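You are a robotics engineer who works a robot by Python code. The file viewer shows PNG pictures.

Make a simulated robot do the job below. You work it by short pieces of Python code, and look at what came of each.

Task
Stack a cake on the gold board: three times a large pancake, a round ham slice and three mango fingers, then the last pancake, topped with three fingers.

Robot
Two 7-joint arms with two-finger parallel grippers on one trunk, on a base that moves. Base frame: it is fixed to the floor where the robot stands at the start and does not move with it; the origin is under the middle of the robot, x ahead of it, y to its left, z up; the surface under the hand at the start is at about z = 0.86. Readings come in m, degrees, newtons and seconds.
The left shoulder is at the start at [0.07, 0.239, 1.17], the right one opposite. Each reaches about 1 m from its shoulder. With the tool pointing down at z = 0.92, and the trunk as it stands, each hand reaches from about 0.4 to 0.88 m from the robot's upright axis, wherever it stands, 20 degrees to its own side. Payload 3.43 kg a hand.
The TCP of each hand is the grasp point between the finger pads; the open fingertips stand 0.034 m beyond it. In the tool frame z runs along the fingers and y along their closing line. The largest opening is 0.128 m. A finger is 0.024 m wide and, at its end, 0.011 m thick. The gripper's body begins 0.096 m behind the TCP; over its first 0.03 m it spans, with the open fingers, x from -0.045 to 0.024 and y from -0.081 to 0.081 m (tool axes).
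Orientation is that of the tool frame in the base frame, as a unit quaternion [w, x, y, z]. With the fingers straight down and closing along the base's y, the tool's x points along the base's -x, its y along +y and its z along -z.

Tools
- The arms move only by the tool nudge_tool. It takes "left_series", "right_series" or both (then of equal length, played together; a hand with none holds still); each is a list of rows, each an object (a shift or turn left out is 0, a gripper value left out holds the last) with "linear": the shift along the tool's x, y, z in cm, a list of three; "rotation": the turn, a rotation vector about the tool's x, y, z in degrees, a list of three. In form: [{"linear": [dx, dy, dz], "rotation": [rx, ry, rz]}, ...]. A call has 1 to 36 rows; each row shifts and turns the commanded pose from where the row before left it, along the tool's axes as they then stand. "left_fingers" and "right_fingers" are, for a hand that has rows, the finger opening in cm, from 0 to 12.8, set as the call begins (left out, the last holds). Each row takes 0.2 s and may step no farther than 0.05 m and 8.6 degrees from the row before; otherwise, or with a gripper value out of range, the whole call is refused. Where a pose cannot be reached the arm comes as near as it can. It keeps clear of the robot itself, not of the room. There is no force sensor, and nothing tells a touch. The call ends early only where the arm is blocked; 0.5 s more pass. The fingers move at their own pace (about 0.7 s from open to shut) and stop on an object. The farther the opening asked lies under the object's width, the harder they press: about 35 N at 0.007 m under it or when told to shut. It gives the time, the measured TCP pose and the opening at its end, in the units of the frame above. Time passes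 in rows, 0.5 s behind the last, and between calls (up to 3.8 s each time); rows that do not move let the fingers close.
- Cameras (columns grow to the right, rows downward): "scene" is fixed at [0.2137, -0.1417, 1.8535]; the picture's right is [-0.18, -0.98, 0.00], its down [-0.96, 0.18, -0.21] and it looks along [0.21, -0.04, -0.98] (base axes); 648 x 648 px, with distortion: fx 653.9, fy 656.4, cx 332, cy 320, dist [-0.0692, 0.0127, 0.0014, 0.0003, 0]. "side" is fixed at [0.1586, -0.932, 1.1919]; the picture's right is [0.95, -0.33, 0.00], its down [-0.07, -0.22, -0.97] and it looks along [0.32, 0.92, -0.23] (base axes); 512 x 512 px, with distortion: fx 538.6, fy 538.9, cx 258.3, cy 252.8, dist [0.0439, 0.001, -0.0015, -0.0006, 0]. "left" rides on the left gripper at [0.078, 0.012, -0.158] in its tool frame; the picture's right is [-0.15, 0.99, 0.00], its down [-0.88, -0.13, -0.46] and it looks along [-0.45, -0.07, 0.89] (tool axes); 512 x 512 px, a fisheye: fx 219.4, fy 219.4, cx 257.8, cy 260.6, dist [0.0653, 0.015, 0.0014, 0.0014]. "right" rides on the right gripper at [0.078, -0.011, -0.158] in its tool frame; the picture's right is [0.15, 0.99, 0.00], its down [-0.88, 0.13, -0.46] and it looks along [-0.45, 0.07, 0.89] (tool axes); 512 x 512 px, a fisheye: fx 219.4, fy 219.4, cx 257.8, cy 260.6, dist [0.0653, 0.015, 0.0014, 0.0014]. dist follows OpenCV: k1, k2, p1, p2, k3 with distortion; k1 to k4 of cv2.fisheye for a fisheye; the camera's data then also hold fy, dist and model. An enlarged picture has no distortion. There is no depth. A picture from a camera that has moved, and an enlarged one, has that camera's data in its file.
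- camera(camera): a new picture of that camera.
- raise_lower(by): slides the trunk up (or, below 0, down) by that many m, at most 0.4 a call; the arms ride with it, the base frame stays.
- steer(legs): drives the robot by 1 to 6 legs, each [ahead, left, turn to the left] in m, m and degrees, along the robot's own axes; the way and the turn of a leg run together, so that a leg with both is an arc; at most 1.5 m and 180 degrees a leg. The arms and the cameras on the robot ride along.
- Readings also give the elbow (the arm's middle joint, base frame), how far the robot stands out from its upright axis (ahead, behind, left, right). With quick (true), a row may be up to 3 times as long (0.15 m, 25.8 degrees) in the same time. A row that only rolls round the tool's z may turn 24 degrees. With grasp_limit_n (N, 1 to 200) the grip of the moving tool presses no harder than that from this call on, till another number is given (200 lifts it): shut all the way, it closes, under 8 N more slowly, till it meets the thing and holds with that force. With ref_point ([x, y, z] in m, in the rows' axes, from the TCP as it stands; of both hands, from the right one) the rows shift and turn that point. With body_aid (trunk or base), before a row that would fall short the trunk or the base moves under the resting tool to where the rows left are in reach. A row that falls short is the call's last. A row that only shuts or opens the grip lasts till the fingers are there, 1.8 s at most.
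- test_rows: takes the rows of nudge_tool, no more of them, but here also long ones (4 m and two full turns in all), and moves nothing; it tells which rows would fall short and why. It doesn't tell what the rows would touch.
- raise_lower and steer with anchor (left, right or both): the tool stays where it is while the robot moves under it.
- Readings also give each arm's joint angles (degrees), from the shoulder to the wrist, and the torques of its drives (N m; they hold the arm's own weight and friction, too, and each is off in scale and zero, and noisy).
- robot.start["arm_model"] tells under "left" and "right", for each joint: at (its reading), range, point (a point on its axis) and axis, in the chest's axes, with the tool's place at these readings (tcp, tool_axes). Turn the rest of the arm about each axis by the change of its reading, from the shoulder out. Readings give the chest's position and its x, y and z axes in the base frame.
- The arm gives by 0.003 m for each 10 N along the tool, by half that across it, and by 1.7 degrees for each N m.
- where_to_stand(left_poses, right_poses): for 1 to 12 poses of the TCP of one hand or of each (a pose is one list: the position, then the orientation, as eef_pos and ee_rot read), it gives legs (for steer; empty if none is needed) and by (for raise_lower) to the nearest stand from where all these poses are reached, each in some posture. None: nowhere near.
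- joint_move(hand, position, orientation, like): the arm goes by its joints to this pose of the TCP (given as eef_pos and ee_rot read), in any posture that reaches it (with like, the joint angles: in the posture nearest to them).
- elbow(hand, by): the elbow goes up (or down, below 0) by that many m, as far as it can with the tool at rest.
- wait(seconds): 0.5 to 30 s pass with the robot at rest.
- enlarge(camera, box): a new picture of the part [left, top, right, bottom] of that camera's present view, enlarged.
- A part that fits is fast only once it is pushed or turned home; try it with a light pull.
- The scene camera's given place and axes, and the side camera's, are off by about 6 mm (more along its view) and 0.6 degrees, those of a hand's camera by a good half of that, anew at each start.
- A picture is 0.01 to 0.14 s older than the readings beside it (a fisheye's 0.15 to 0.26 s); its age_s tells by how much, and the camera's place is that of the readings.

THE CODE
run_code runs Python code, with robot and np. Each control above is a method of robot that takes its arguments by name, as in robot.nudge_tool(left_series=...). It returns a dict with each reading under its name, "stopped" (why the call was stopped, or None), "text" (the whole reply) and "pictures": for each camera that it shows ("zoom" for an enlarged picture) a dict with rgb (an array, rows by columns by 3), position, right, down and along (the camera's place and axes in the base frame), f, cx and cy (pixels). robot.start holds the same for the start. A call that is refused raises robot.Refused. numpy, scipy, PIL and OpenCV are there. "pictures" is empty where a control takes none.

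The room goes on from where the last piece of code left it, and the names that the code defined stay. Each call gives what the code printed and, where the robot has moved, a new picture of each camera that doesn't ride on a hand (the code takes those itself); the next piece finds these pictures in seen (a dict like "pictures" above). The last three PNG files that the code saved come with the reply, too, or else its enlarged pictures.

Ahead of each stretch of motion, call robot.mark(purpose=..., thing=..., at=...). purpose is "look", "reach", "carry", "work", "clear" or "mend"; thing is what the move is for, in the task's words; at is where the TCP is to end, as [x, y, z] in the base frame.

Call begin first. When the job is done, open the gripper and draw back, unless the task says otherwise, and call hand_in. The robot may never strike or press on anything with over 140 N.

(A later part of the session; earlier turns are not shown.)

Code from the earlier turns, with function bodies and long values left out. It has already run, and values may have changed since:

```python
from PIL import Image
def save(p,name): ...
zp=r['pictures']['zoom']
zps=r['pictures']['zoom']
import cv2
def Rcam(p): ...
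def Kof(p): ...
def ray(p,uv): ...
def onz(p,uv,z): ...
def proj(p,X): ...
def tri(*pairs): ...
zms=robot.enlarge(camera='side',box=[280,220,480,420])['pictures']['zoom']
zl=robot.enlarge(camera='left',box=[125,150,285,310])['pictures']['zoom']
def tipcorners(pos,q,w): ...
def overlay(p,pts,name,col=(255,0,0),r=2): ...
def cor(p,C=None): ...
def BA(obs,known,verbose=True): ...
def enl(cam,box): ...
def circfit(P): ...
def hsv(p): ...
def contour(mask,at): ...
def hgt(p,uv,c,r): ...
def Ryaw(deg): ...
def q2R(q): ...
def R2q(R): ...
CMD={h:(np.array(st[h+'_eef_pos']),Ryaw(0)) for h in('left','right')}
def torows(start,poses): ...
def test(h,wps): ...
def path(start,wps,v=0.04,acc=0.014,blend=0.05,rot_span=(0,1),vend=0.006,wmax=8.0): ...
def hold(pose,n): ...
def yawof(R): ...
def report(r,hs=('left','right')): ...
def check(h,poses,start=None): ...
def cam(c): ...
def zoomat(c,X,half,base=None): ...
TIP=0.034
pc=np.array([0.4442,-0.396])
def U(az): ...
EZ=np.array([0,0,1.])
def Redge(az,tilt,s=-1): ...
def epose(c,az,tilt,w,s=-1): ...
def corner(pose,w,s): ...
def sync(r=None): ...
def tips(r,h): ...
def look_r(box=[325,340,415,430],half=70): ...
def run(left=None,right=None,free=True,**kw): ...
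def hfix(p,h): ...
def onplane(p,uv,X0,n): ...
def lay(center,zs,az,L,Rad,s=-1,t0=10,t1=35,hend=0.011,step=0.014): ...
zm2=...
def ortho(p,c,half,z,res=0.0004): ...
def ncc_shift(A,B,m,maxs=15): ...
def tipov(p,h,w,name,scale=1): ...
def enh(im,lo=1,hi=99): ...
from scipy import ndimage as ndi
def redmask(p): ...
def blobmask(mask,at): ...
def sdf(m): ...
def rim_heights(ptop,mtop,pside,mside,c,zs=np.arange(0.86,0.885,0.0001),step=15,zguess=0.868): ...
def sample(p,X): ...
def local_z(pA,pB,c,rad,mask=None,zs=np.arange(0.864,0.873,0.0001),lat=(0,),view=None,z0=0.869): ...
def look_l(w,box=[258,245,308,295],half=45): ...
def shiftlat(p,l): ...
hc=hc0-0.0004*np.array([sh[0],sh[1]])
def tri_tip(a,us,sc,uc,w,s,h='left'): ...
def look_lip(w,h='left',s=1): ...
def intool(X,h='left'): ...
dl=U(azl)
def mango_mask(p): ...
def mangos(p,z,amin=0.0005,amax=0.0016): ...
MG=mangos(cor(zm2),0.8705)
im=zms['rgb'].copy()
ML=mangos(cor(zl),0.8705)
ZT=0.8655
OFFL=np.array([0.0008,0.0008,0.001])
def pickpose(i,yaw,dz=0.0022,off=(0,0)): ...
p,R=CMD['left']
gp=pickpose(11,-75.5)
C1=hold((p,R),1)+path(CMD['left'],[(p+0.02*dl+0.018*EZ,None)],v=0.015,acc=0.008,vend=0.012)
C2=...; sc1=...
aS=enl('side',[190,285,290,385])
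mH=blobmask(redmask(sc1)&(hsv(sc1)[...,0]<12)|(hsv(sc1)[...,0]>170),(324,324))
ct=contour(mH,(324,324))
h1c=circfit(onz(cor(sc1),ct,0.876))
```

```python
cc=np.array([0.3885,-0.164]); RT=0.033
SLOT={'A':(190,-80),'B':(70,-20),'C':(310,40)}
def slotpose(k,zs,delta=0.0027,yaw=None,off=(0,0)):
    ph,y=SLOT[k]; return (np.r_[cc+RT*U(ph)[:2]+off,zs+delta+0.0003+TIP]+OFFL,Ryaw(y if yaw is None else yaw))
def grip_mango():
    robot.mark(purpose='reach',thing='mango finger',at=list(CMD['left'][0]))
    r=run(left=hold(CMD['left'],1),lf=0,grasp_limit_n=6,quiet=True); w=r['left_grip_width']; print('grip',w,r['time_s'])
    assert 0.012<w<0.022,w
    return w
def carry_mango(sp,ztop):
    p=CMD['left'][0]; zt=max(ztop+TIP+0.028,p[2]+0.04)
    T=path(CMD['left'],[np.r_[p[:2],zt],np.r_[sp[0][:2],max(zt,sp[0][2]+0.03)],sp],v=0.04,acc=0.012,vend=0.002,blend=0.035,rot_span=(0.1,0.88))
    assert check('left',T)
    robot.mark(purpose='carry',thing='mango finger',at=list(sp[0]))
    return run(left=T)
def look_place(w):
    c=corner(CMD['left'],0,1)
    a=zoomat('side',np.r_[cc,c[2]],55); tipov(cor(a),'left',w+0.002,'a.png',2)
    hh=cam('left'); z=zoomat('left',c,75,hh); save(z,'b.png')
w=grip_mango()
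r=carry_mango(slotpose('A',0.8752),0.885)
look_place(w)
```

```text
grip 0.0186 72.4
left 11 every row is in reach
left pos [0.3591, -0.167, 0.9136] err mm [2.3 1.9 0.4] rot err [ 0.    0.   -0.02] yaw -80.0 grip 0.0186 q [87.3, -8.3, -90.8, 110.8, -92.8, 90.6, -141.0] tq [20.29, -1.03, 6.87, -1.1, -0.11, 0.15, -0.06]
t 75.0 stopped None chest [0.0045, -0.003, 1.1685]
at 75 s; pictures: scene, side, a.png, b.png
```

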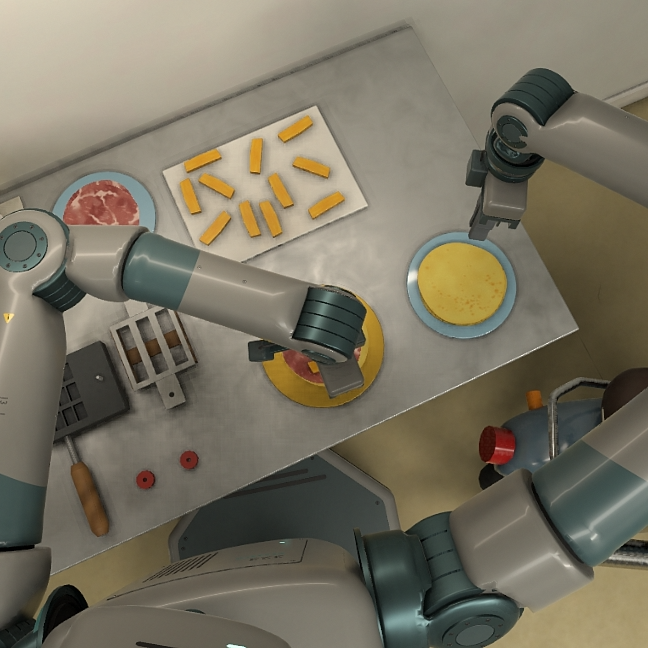

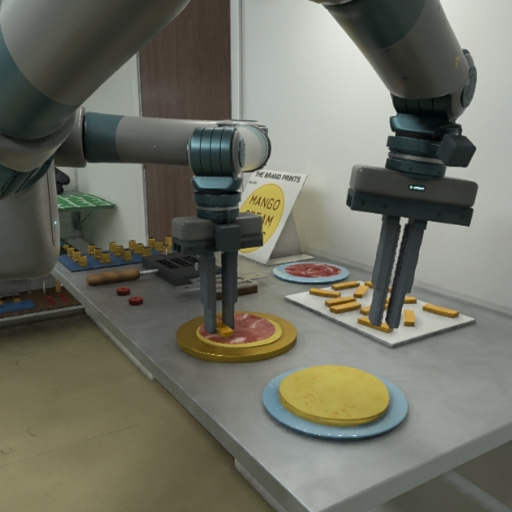

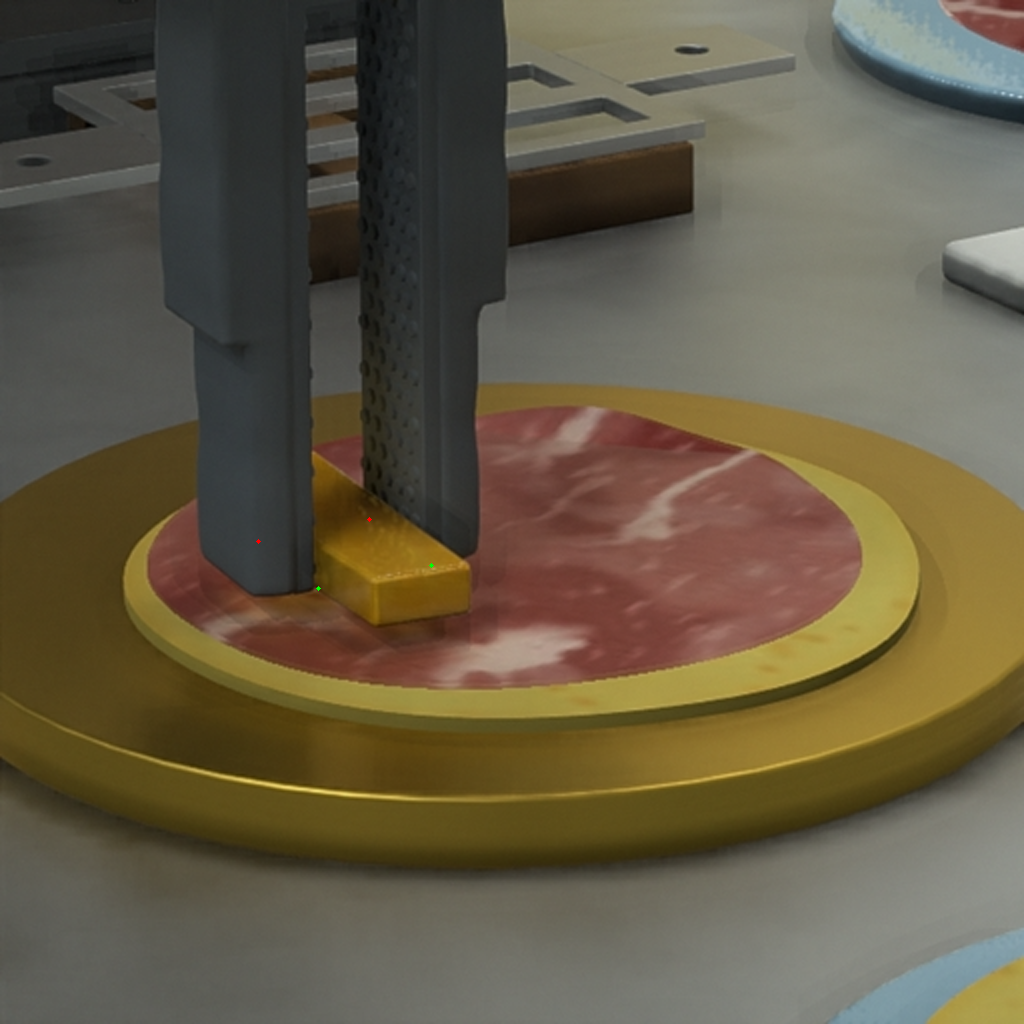

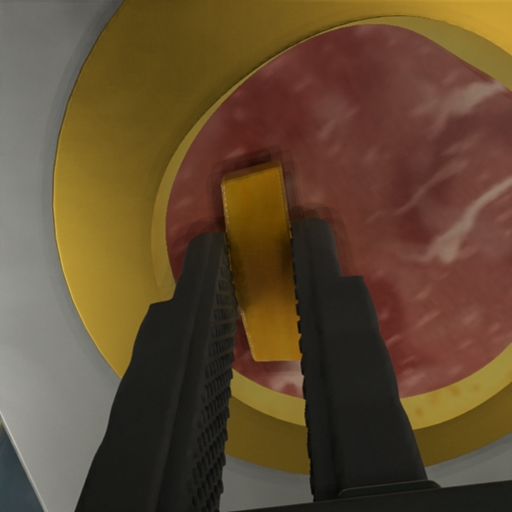

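```python
def release(up=0.028,lf=2.9,thing='mango finger',toward=None):
    p,R=CMD['left']; e=p+up*EZ
    robot.mark(purpose='clear',thing=thing,at=list(e))
    return run(left=hold((p,R),1)+path((p,R),[(e,None)],v=0.02,acc=0.011,vend=0.012),lf=lf,grasp_limit_n=8,quiet=True)
def reach_mango(i,yaw,lf=None,off=(0,0),hover=0.0):
    gp=pickpose(i,yaw,off=off); gp=(gp[0]+hover*EZ,gp[1]); p=CMD['left'][0]
    over=np.r_[gp[0][:2],ZT+0.009+TIP+0.035]
    T=path(CMD['left'],[over,gp],v=0.04,acc=0.013,vend=0.002,blend=0.035,rot_span=(0,0.85))
    assert check('left',T)
    robot.mark(purpose='reach',thing='mango finger',at=list(gp[0]))
    return run(left=T,lf=lf)
release()
r=reach_mango(6,10.8)
hh=cam('left'); z=zoomat('left',corner(CMD['left'],0,1),50,hh); save(z,'c.png')
w=grip_mango()
r=carry_mango(slotpose('B',0.8752),0.885)
look_place(w)
```

```text
left 18 every row is in reach
left pos [0.6628, 0.0005, 0.9037] err mm [-2.2 -0.5  1. ] rot err [-0.1  -0.12 -0.13] yaw 10.8 grip 0.0295 q [86.9, 12.2, -89.1, 78.7, -93.3, 89.3, -102.8] tq [26.22, -0.76, 5.78, 0.23, -0.06, 0.11, 0.05]
t 80.4 stopped None chest [0.0052, -0.0011, 1.168]
grip 0.0187 81.6
left 13 every row is in reach
left pos [0.4009, -0.1319, 0.9147] err mm [0.3 0.3 1.5] rot err [ 0.13  0.09 -0.15] yaw -20.0 grip 0.0189 q [87.0, -1.9, -90.0, 110.8, -92.8, 91.2, -87.5] tq [21.18, -1.54, 7.0, -0.32, -0.04, -0.02, -0.02]
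t 84.6 stopped None chest [0.0038, -0.0023, 1.1688]
at 85 s; pictures: scene, side, c.png, a.png, b.png
```

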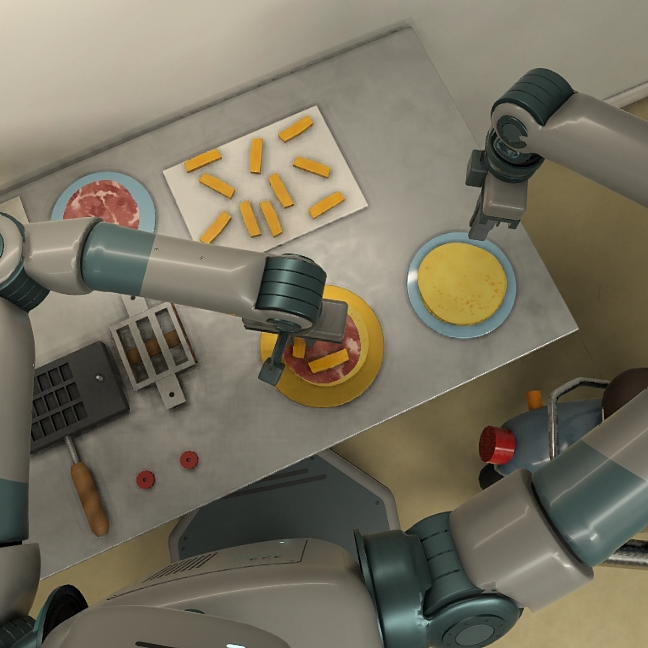

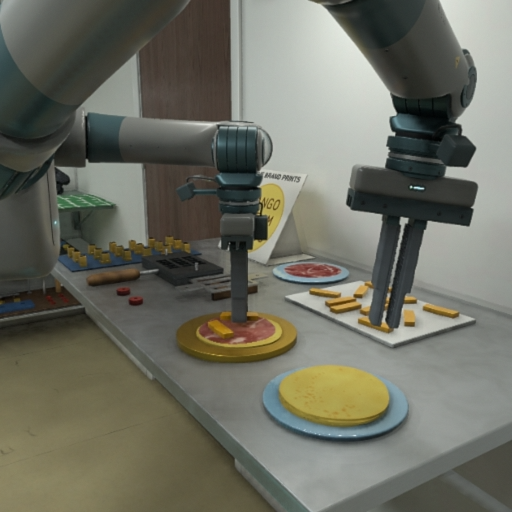

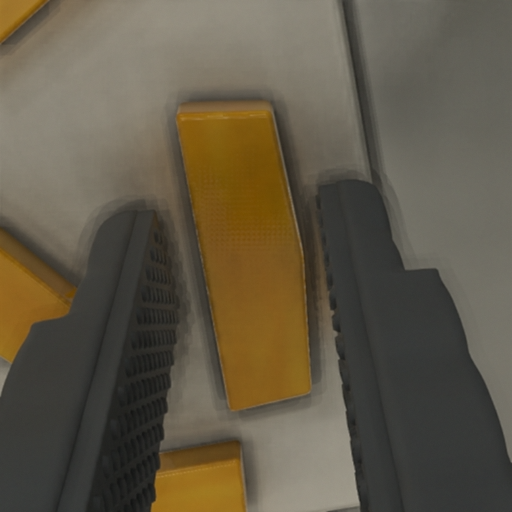

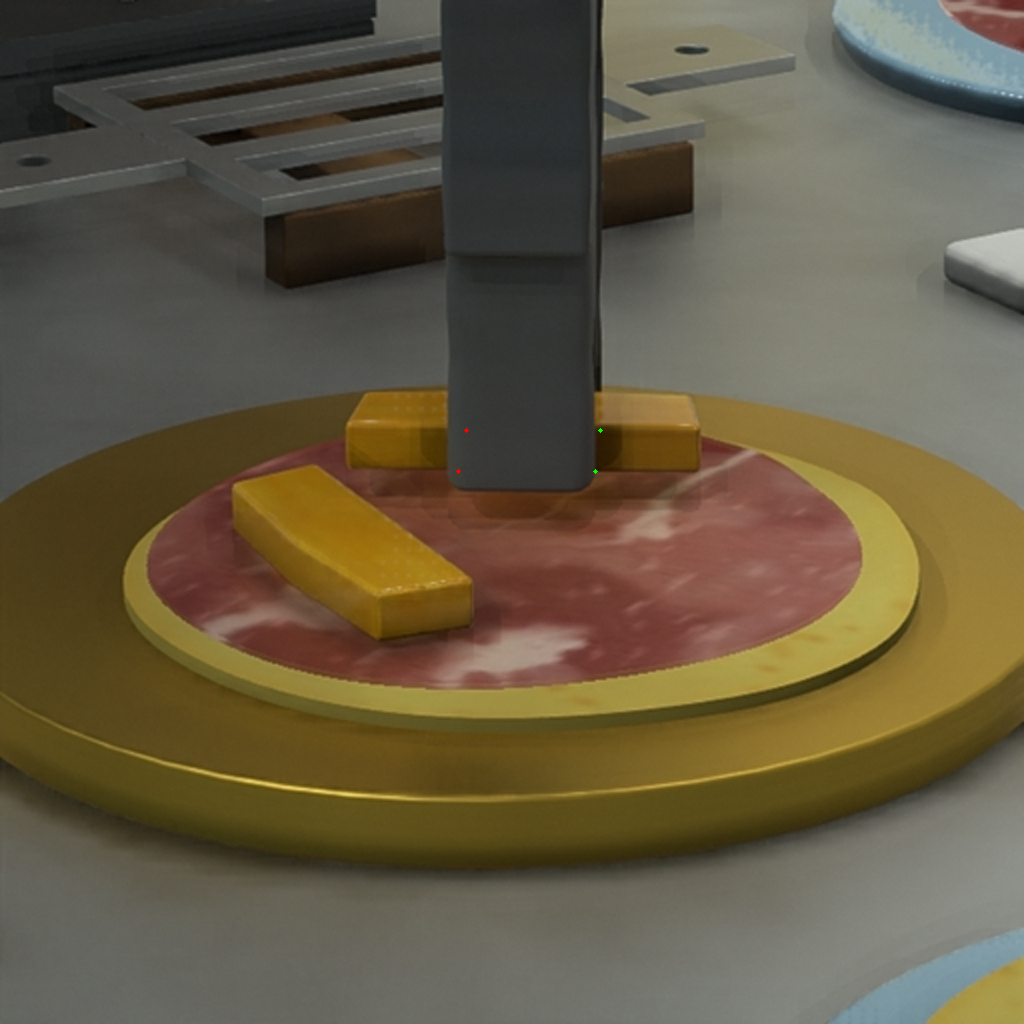

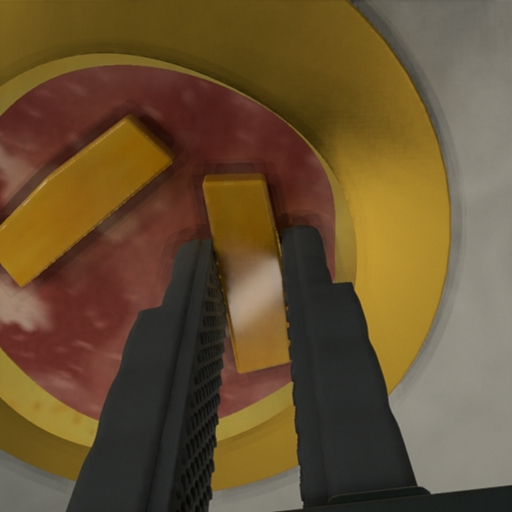

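```python
p,R=CMD['left']
run(left=[(p-0.002*EZ,R)],quiet=True,free=False)
release(lf=3.4)
ZT=0.8665
def slotpose(k,zs,delta=0.0012,yaw=None,off=(0,0)):
    ph,y=SLOT[k]; return (np.r_[cc+RT*U(ph)[:2]+off,zs+delta+0.0003+TIP]+OFFL,Ryaw(y if yaw is None else yaw))
r=reach_mango(4,48.8,lf=3.0)
a=zoomat('side',corner(CMD['left'],0,1),30); tipov(cor(a),'left',0.032,'c.png')
aS=enl('side',[190,285,290,385]); save(aS,'d.png')
w=grip_mango()
r=carry_mango(slotpose('C',0.8752),0.885)
look_place(w)
Image.fromarray(np.hstack([np.array(Image.open('c.png')),np.array(Image.open('d.png'))])).save('e.png')
```

```text
left 14 every row is in reach
left pos [0.6755, -0.047, 0.9032] err mm [-1.4 -1.7 -0.5] rot err [-0.15  0.06  0.13] yaw 48.8 grip 0.0312 q [86.8, 5.4, -88.8, 70.3, -93.4, 89.5, -66.3] tq [27.33, -1.79, 6.52, -0.4, -0.13, 0.0, 0.09]
t 90.2 stopped None chest [0.0037, -0.0014, 1.1693]
grip 0.0185 91.8
left 13 every row is in reach
left pos [0.4103, -0.1911, 0.9128] err mm [-0.2 -2.6  1.1] rot err [-0.14 -0.29 -0.01] yaw 40.0 grip 0.0185 q [87.1, -8.9, -90.1, 100.7, -93.1, 90.8, -30.4] tq [21.11, -1.79, 8.04, -0.3, -0.1, 0.08, -0.1]
t 94.7 stopped None chest [0.0048, -0.0035, 1.1692]
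at 95 s; pictures: scene, side, a.png, b.png, e.png
```

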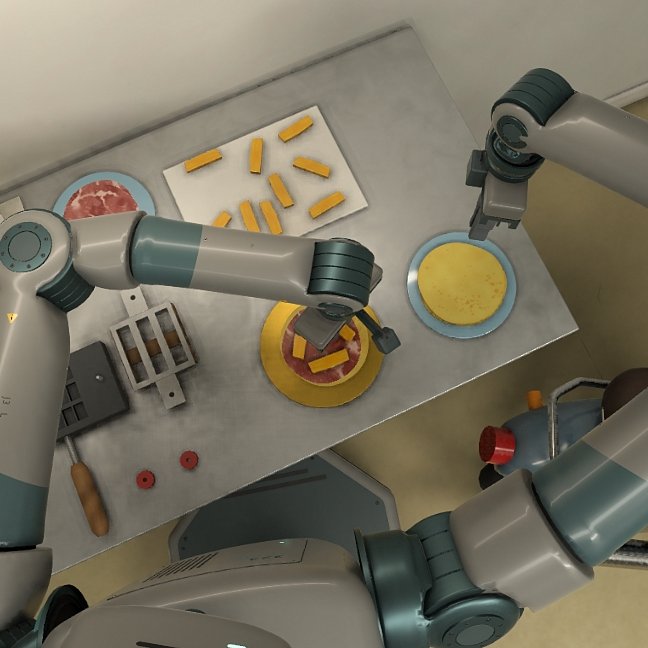

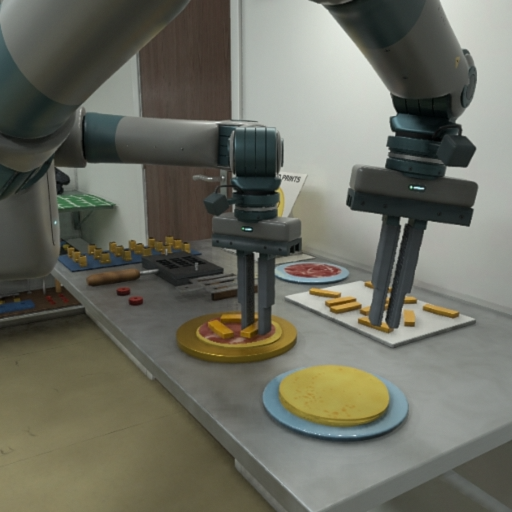

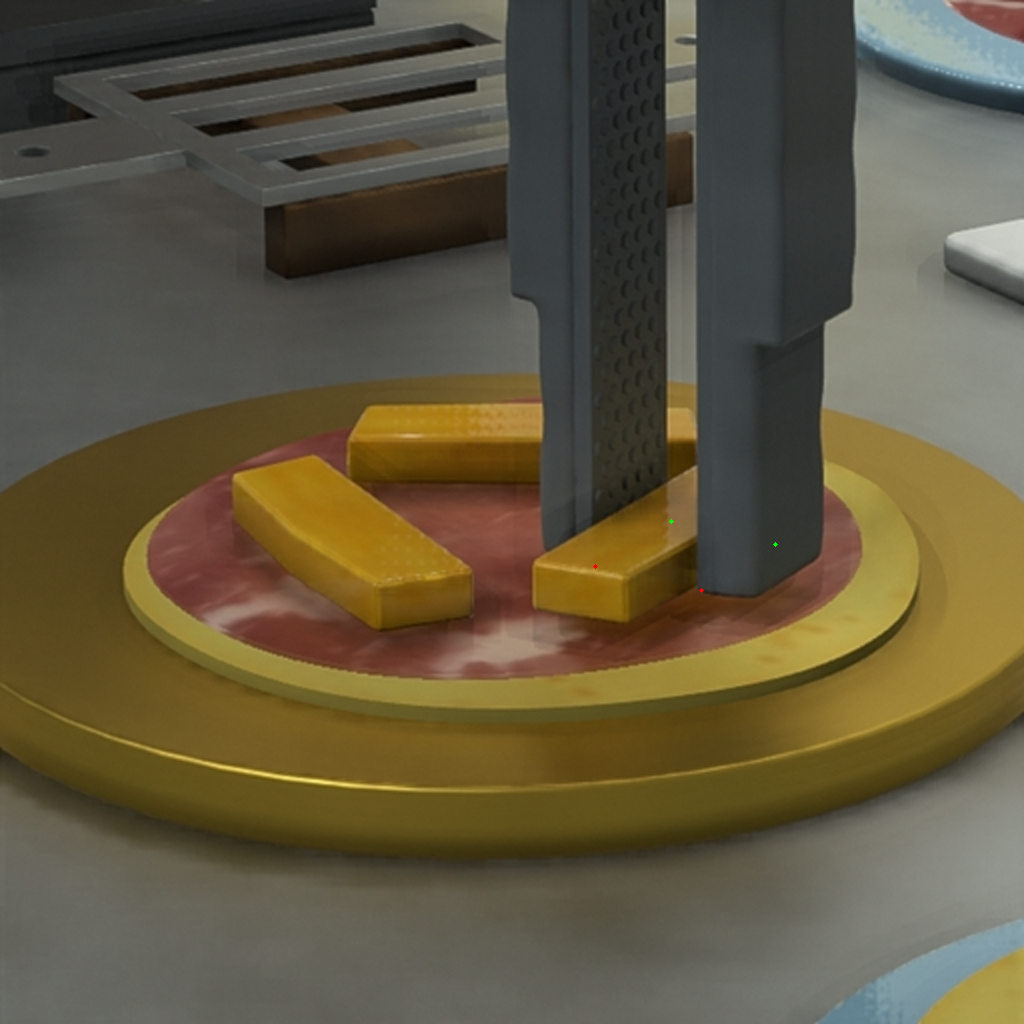

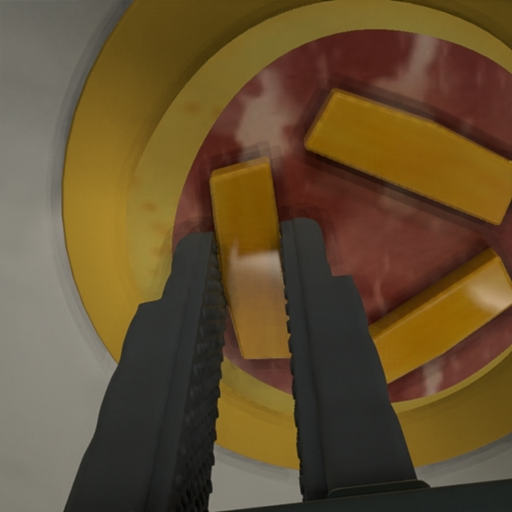

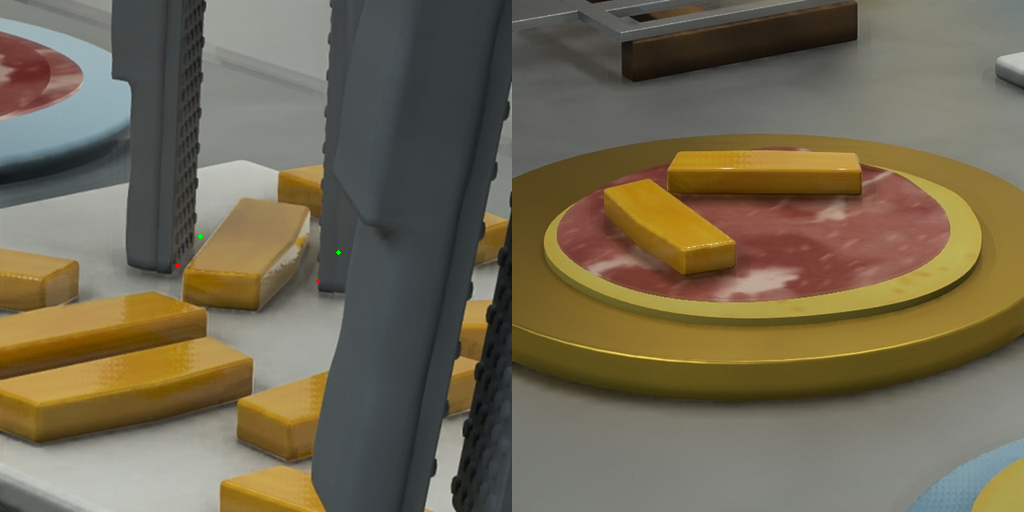

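```python
p,R=CMD['left']
run(left=[(p-0.001*EZ,R)],quiet=True,free=False)
release()
hc2=hc+np.array([0.0085,0.0028])
hov=epose(np.r_[hc2,0.869+0.035]+0.066*U(130),130,5,0.03,s=1)
T=path(CMD['left'],[hov[0]+0.02*EZ-0.03*U(50),hov],v=0.04,acc=0.013,vend=0.004,blend=0.035)
assert check('left',T)
robot.mark(purpose='clear',thing='mango finger',at=list(hov[0]))
r=run(left=T)
a=zoomat('side',np.r_[cc,0.878],55); Image.fromarray(cv2.resize(a['rgb'],None,fx=2,fy=2)).save('a.png')
sc1=enl('scene',[250,275,395,420]); save(sc1,'b.png')
for m in mangos(cor(sc1),0.8795): print(m['c'],m['ang'],m['L'],m['W'])
sp=enl('scene',[395,215,535,355]); save(sp,'c.png')
```

```text
left 14 every row is in reach
left pos [0.6172, 0.1887, 0.9412] err mm [0.2 1.  2. ] rot err [-0.11  0.31 -0.2 ] yaw 40.0 grip 0.0295 q [86.7, 40.0, -84.6, 103.0, -92.7, 88.8, -77.3] tq [22.81, 0.18, 6.49, -1.88, -0.06, -0.05, -0.09]
t 100.1 stopped None chest [0.0039, -0.0006, 1.1738]
[ 0.4107 -0.1907] 40.05085018350698 0.06170008434413321 0.02000333910173792
[ 0.4017 -0.1324] -20.055417366392973 0.06258597483341319 0.019658986851810674
[ 0.3586 -0.1685] -80.04799129258362 0.06191491346462169 0.020224395278965974
at 100 s; pictures: scene, side, a.png, b.png, c.png
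```

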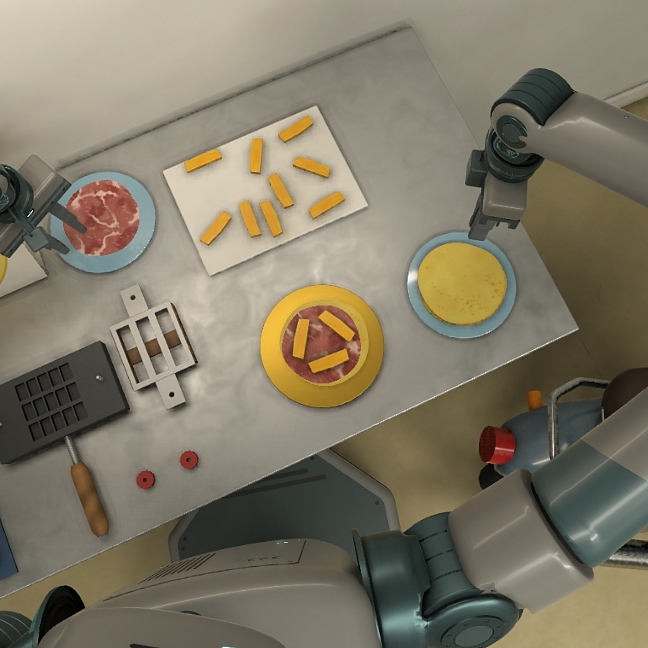

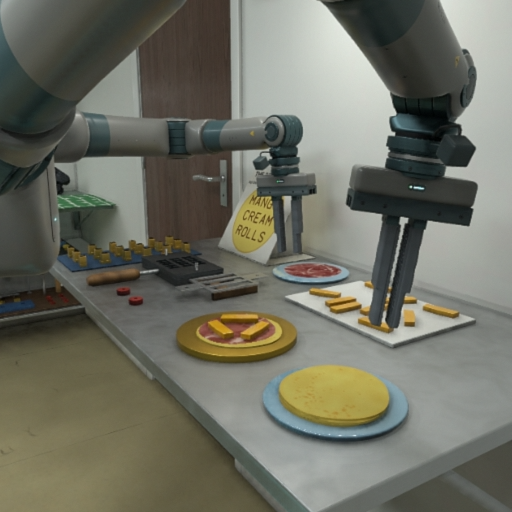

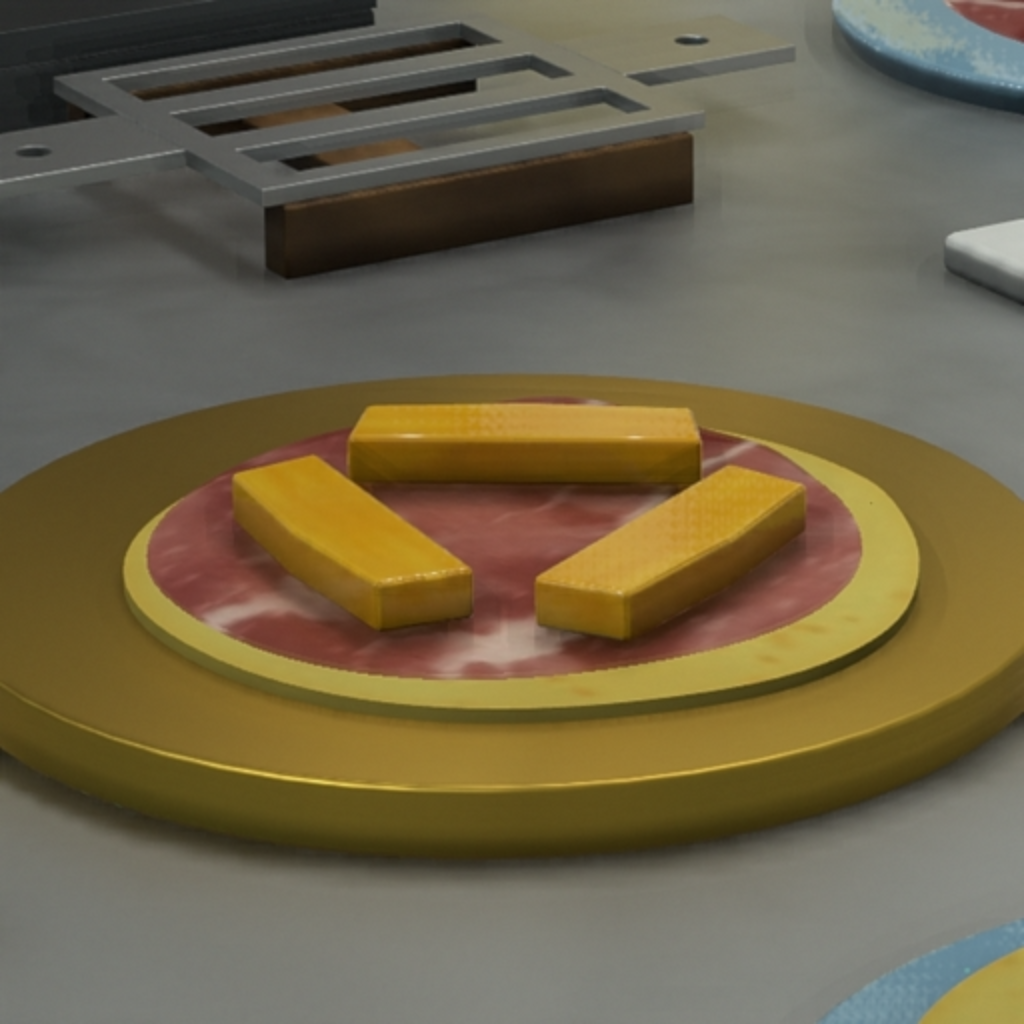

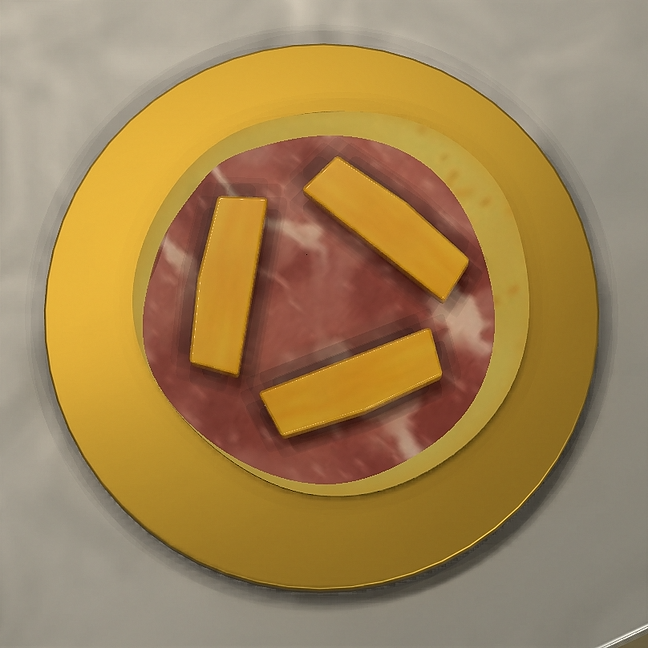

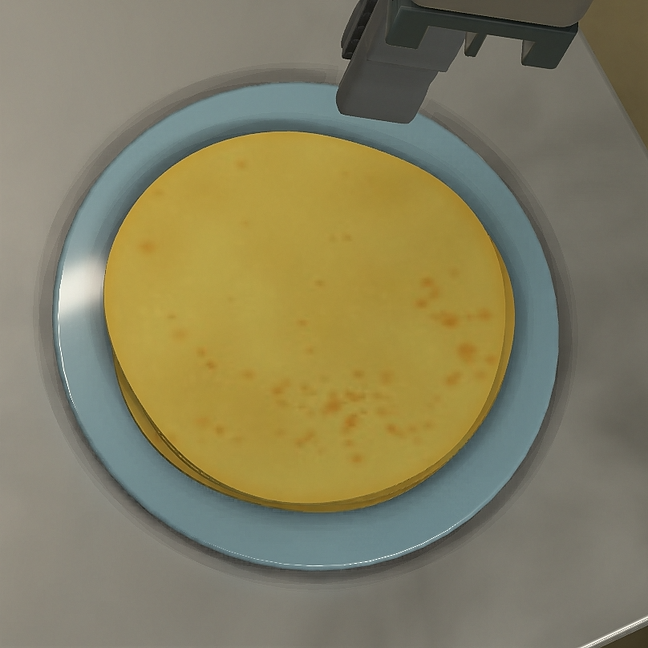

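```python
def pan_outline(sp,z,guess):
    H=hsv(sp); m=blobmask((H[...,0]>15)&(H[...,0]<35)&(H[...,1]>120),proj(cor(sp),np.r_[guess,z])); ct=contour(m,proj(cor(sp),np.r_[guess,z])); return onz(cor(sp),ct,z)
ss=enl('side',[262,335,412,485])
zt=local_z(cor(sp),cor(ss),pc+[-0.02,-0.015],0.035,lat=np.arange(-0.002,0.0021,0.0004),zs=np.arange(0.87,0.88,0.0002)); print('top',zt)
zt1=local_z(cor(zp),cor(zps),pc+[-0.0,-0.02],0.035,lat=np.arange(-0.002,0.0021,0.0004),zs=np.arange(0.873,0.882,0.0002)); print('first pancake was',zt1)
O=pan_outline(sp,zt[1],pc); pc2=circfit(O); print(pc2); pc2=pc2[0]
def rim_at(O,c,az,half=0.012):
    d=U(az)[:2]; n=U(az+90)[:2]; v=O[:,:2]-c; k=np.abs(v@n)<half; return (v@d)[k].max()
for a_ in(-40,-30,-20,-10,0,10): print(a_,rim_at(O,pc2,a_))
az=-20; d=U(az); rr0=rim_at(O,pc2,az); W=0.024; tp=8
zt2=zt[1]
g0=epose(np.r_[pc2,zt2-0.0015]+(rr0+0.004)*d,az,tp,W)
robot.mark(purpose='reach',thing='large pancake',at=list(g0[0]))
r=run(right=path(CMD['right'],[g0[0]+0.015*EZ+0.002*d,g0],v=0.025,acc=0.009,vend=0.001,blend=0.012),rf=W*100,grasp_limit_n=8)
def look_r(w,half=40):
    c=corner(CMD['right'],w,-1)
    a=zoomat('side',c-0.012*d,half); tipov(cor(a),'right',w+0.002,'a.png',2)
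    hh=cam('right'); z=zoomat('right',c-0.01*d,50,hh); save(z,'b.png')
    s=zoomat('scene',c-0.01*d,30); tipov(cor(s),'right',w+0.002,'c.png'); return a,z,s
a,z,s=look_r(W); print(corner(CMD['right'],W,-1))
```

```text
top (0.977, 0.8742, -0.0004)
first pancake was (0.965, 0.8768, -0.0004)
(array([ 0.4393, -0.3933]), np.float64(0.0679028736644175), np.float64(0.003142807099097894))
-40 0.06630534425847107
-30 0.06522073369564087
-20 0.0654359880977196
-10 0.066231553984444
0 0.06707956860823083
10 0.06796587780058355
right pos [0.4966, -0.4135, 0.9082] err mm [-1.2  1.1  0.2] rot err [-0.19  0.03 -0.25] yaw 70.0 grip 0.0241 q [-50.6, 123.0, 30.3, 111.4, 109.2, -64.5, -32.8] tq [20.95, 7.33, 8.83, -3.35, -0.02, 0.13, 0.02]
t 101.8 stopped None chest [0.0047, -0.0011, 1.171]
[ 0.5044 -0.417   0.8727]
at 102 s; pictures: scene, side, a.png, b.png, c.png
```

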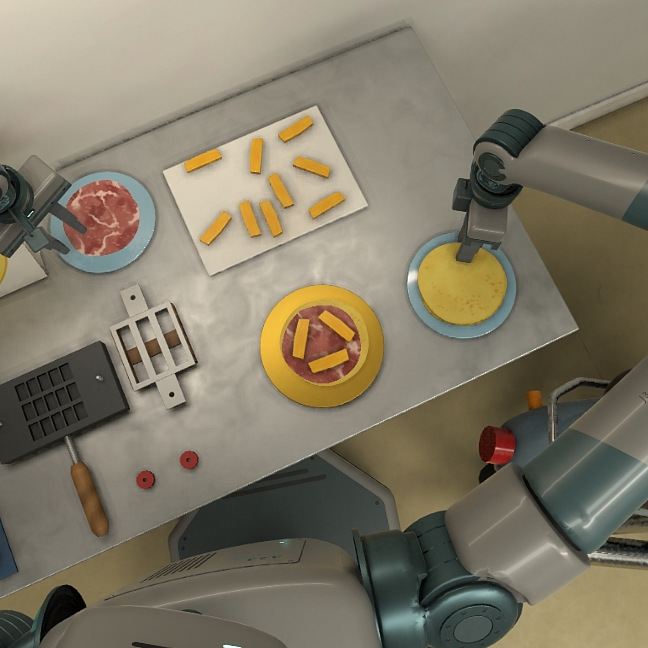

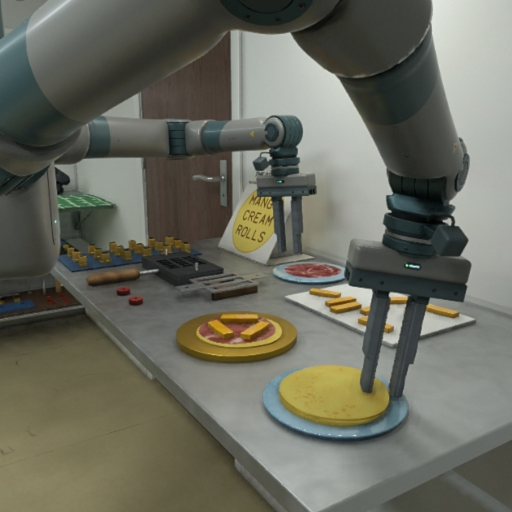

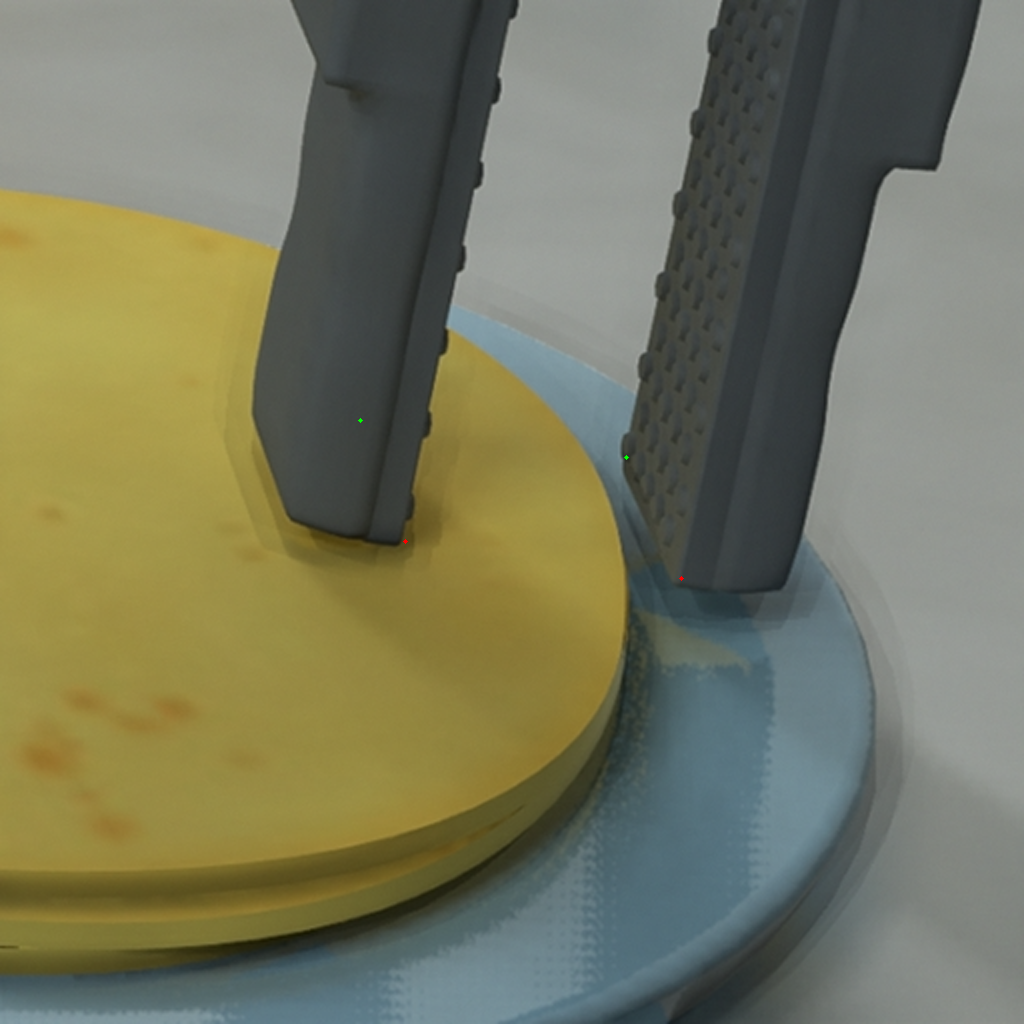

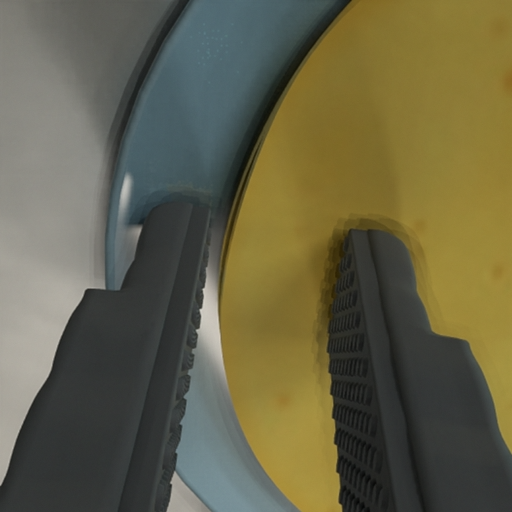

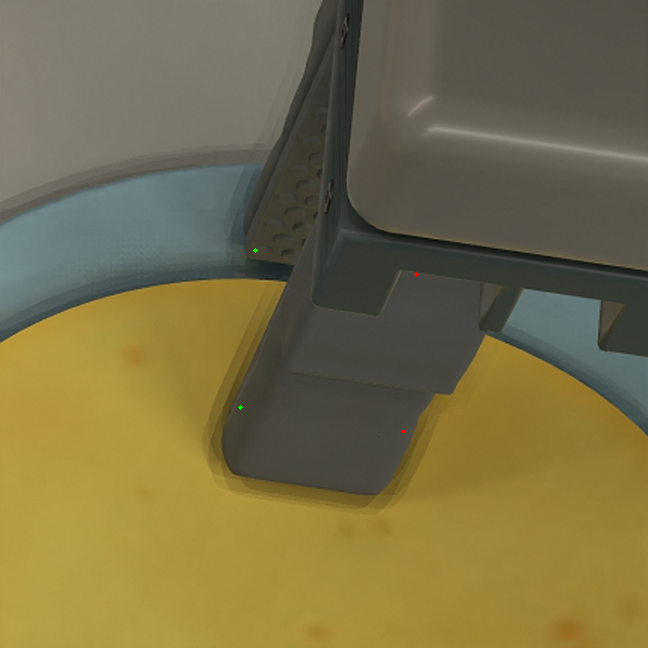

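```python
z0=corner(CMD['right'],W,-1)[2]
Q=[epose(np.r_[pc2,z0+dz]+(rr0-ind)*d,az,tp,W) for ind,dz in((-0.001,0),(0.003,0.0003),(0.007,0.001),(0.011,0.003),(0.015,0.0053),(0.018,0.007),(0.019,0.0075))]
robot.mark(purpose='work',thing='large pancake',at=list(Q[-1][0]))
r=run(right=Q,free=False)
a,z,s=look_r(W)
```

```text
right pos [0.4752, -0.4047, 0.9159] err mm [-1.   2.1  0.3] rot err [-0.19  0.03 -0.25] yaw 70.0 grip 0.0241 q [-47.6, 121.4, 29.1, 116.1, 107.8, -65.0, -29.7] tq [20.03, 8.34, 8.61, -3.24, -0.04, 0.04, -0.08]
t 103.5 stopped None chest [0.0045, -0.0011, 1.171]
at 104 s; pictures: scene, side, a.png, b.png, c.png
```

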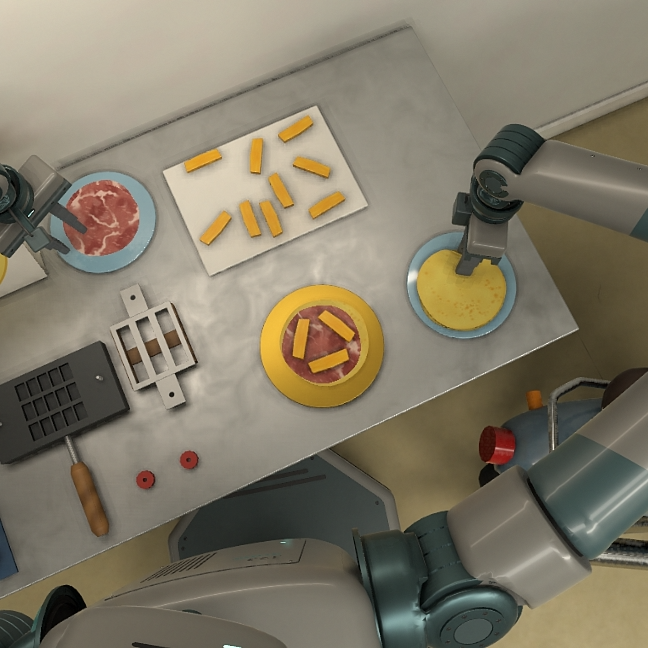

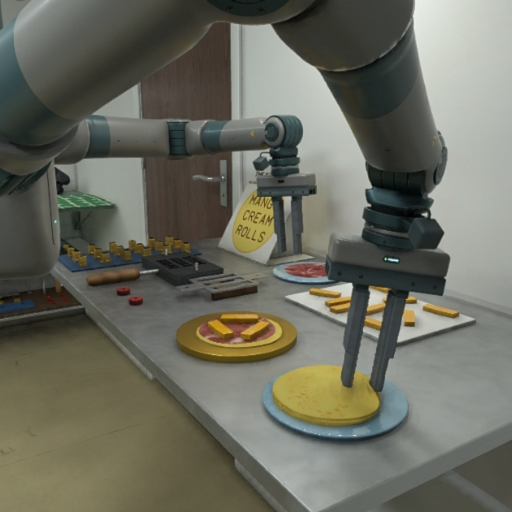

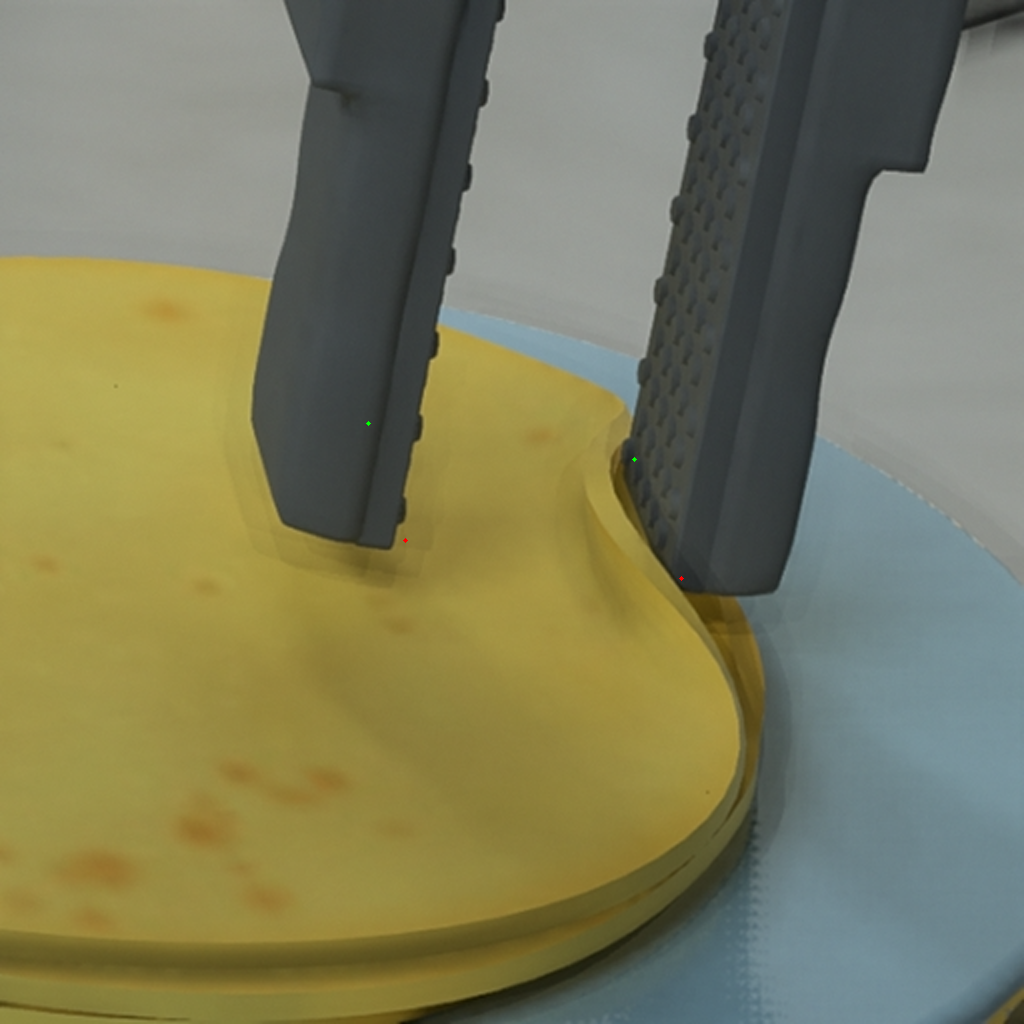

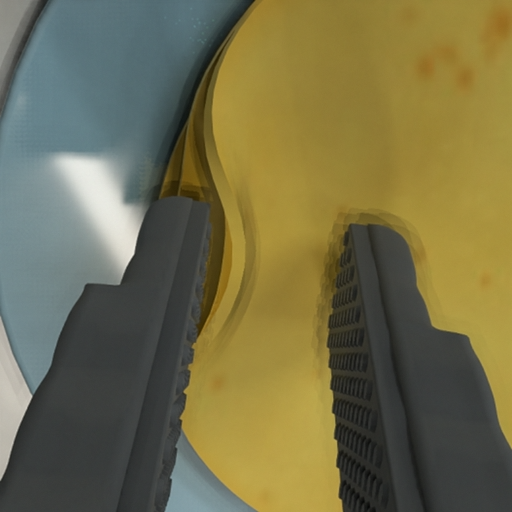

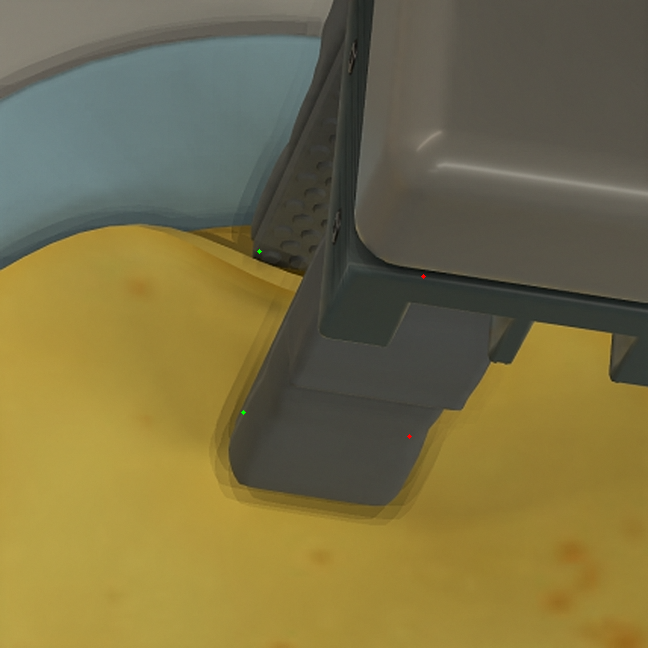

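```python
p,R=CMD['right']
r=run(right=[(p-0.0012*EZ,R)]*2,rf=1.2,grasp_limit_n=3,free=False)
a,z,s=look_r(0.012)
```

```text
right pos [0.4752, -0.4062, 0.9139] err mm [-1.   0.6 -0.5] rot err [-0.1   0.09 -0.32] yaw 70.0 grip 0.0114 q [-47.8, 121.4, 29.1, 115.9, 107.9, -64.9, -29.9] tq [19.44, 9.18, 9.43, -3.74, 0.08, 0.1, -0.16]
t 104.5 stopped None chest [0.0046, -0.0011, 1.171]
at 105 s; pictures: scene, side, a.png, b.png, c.png
```

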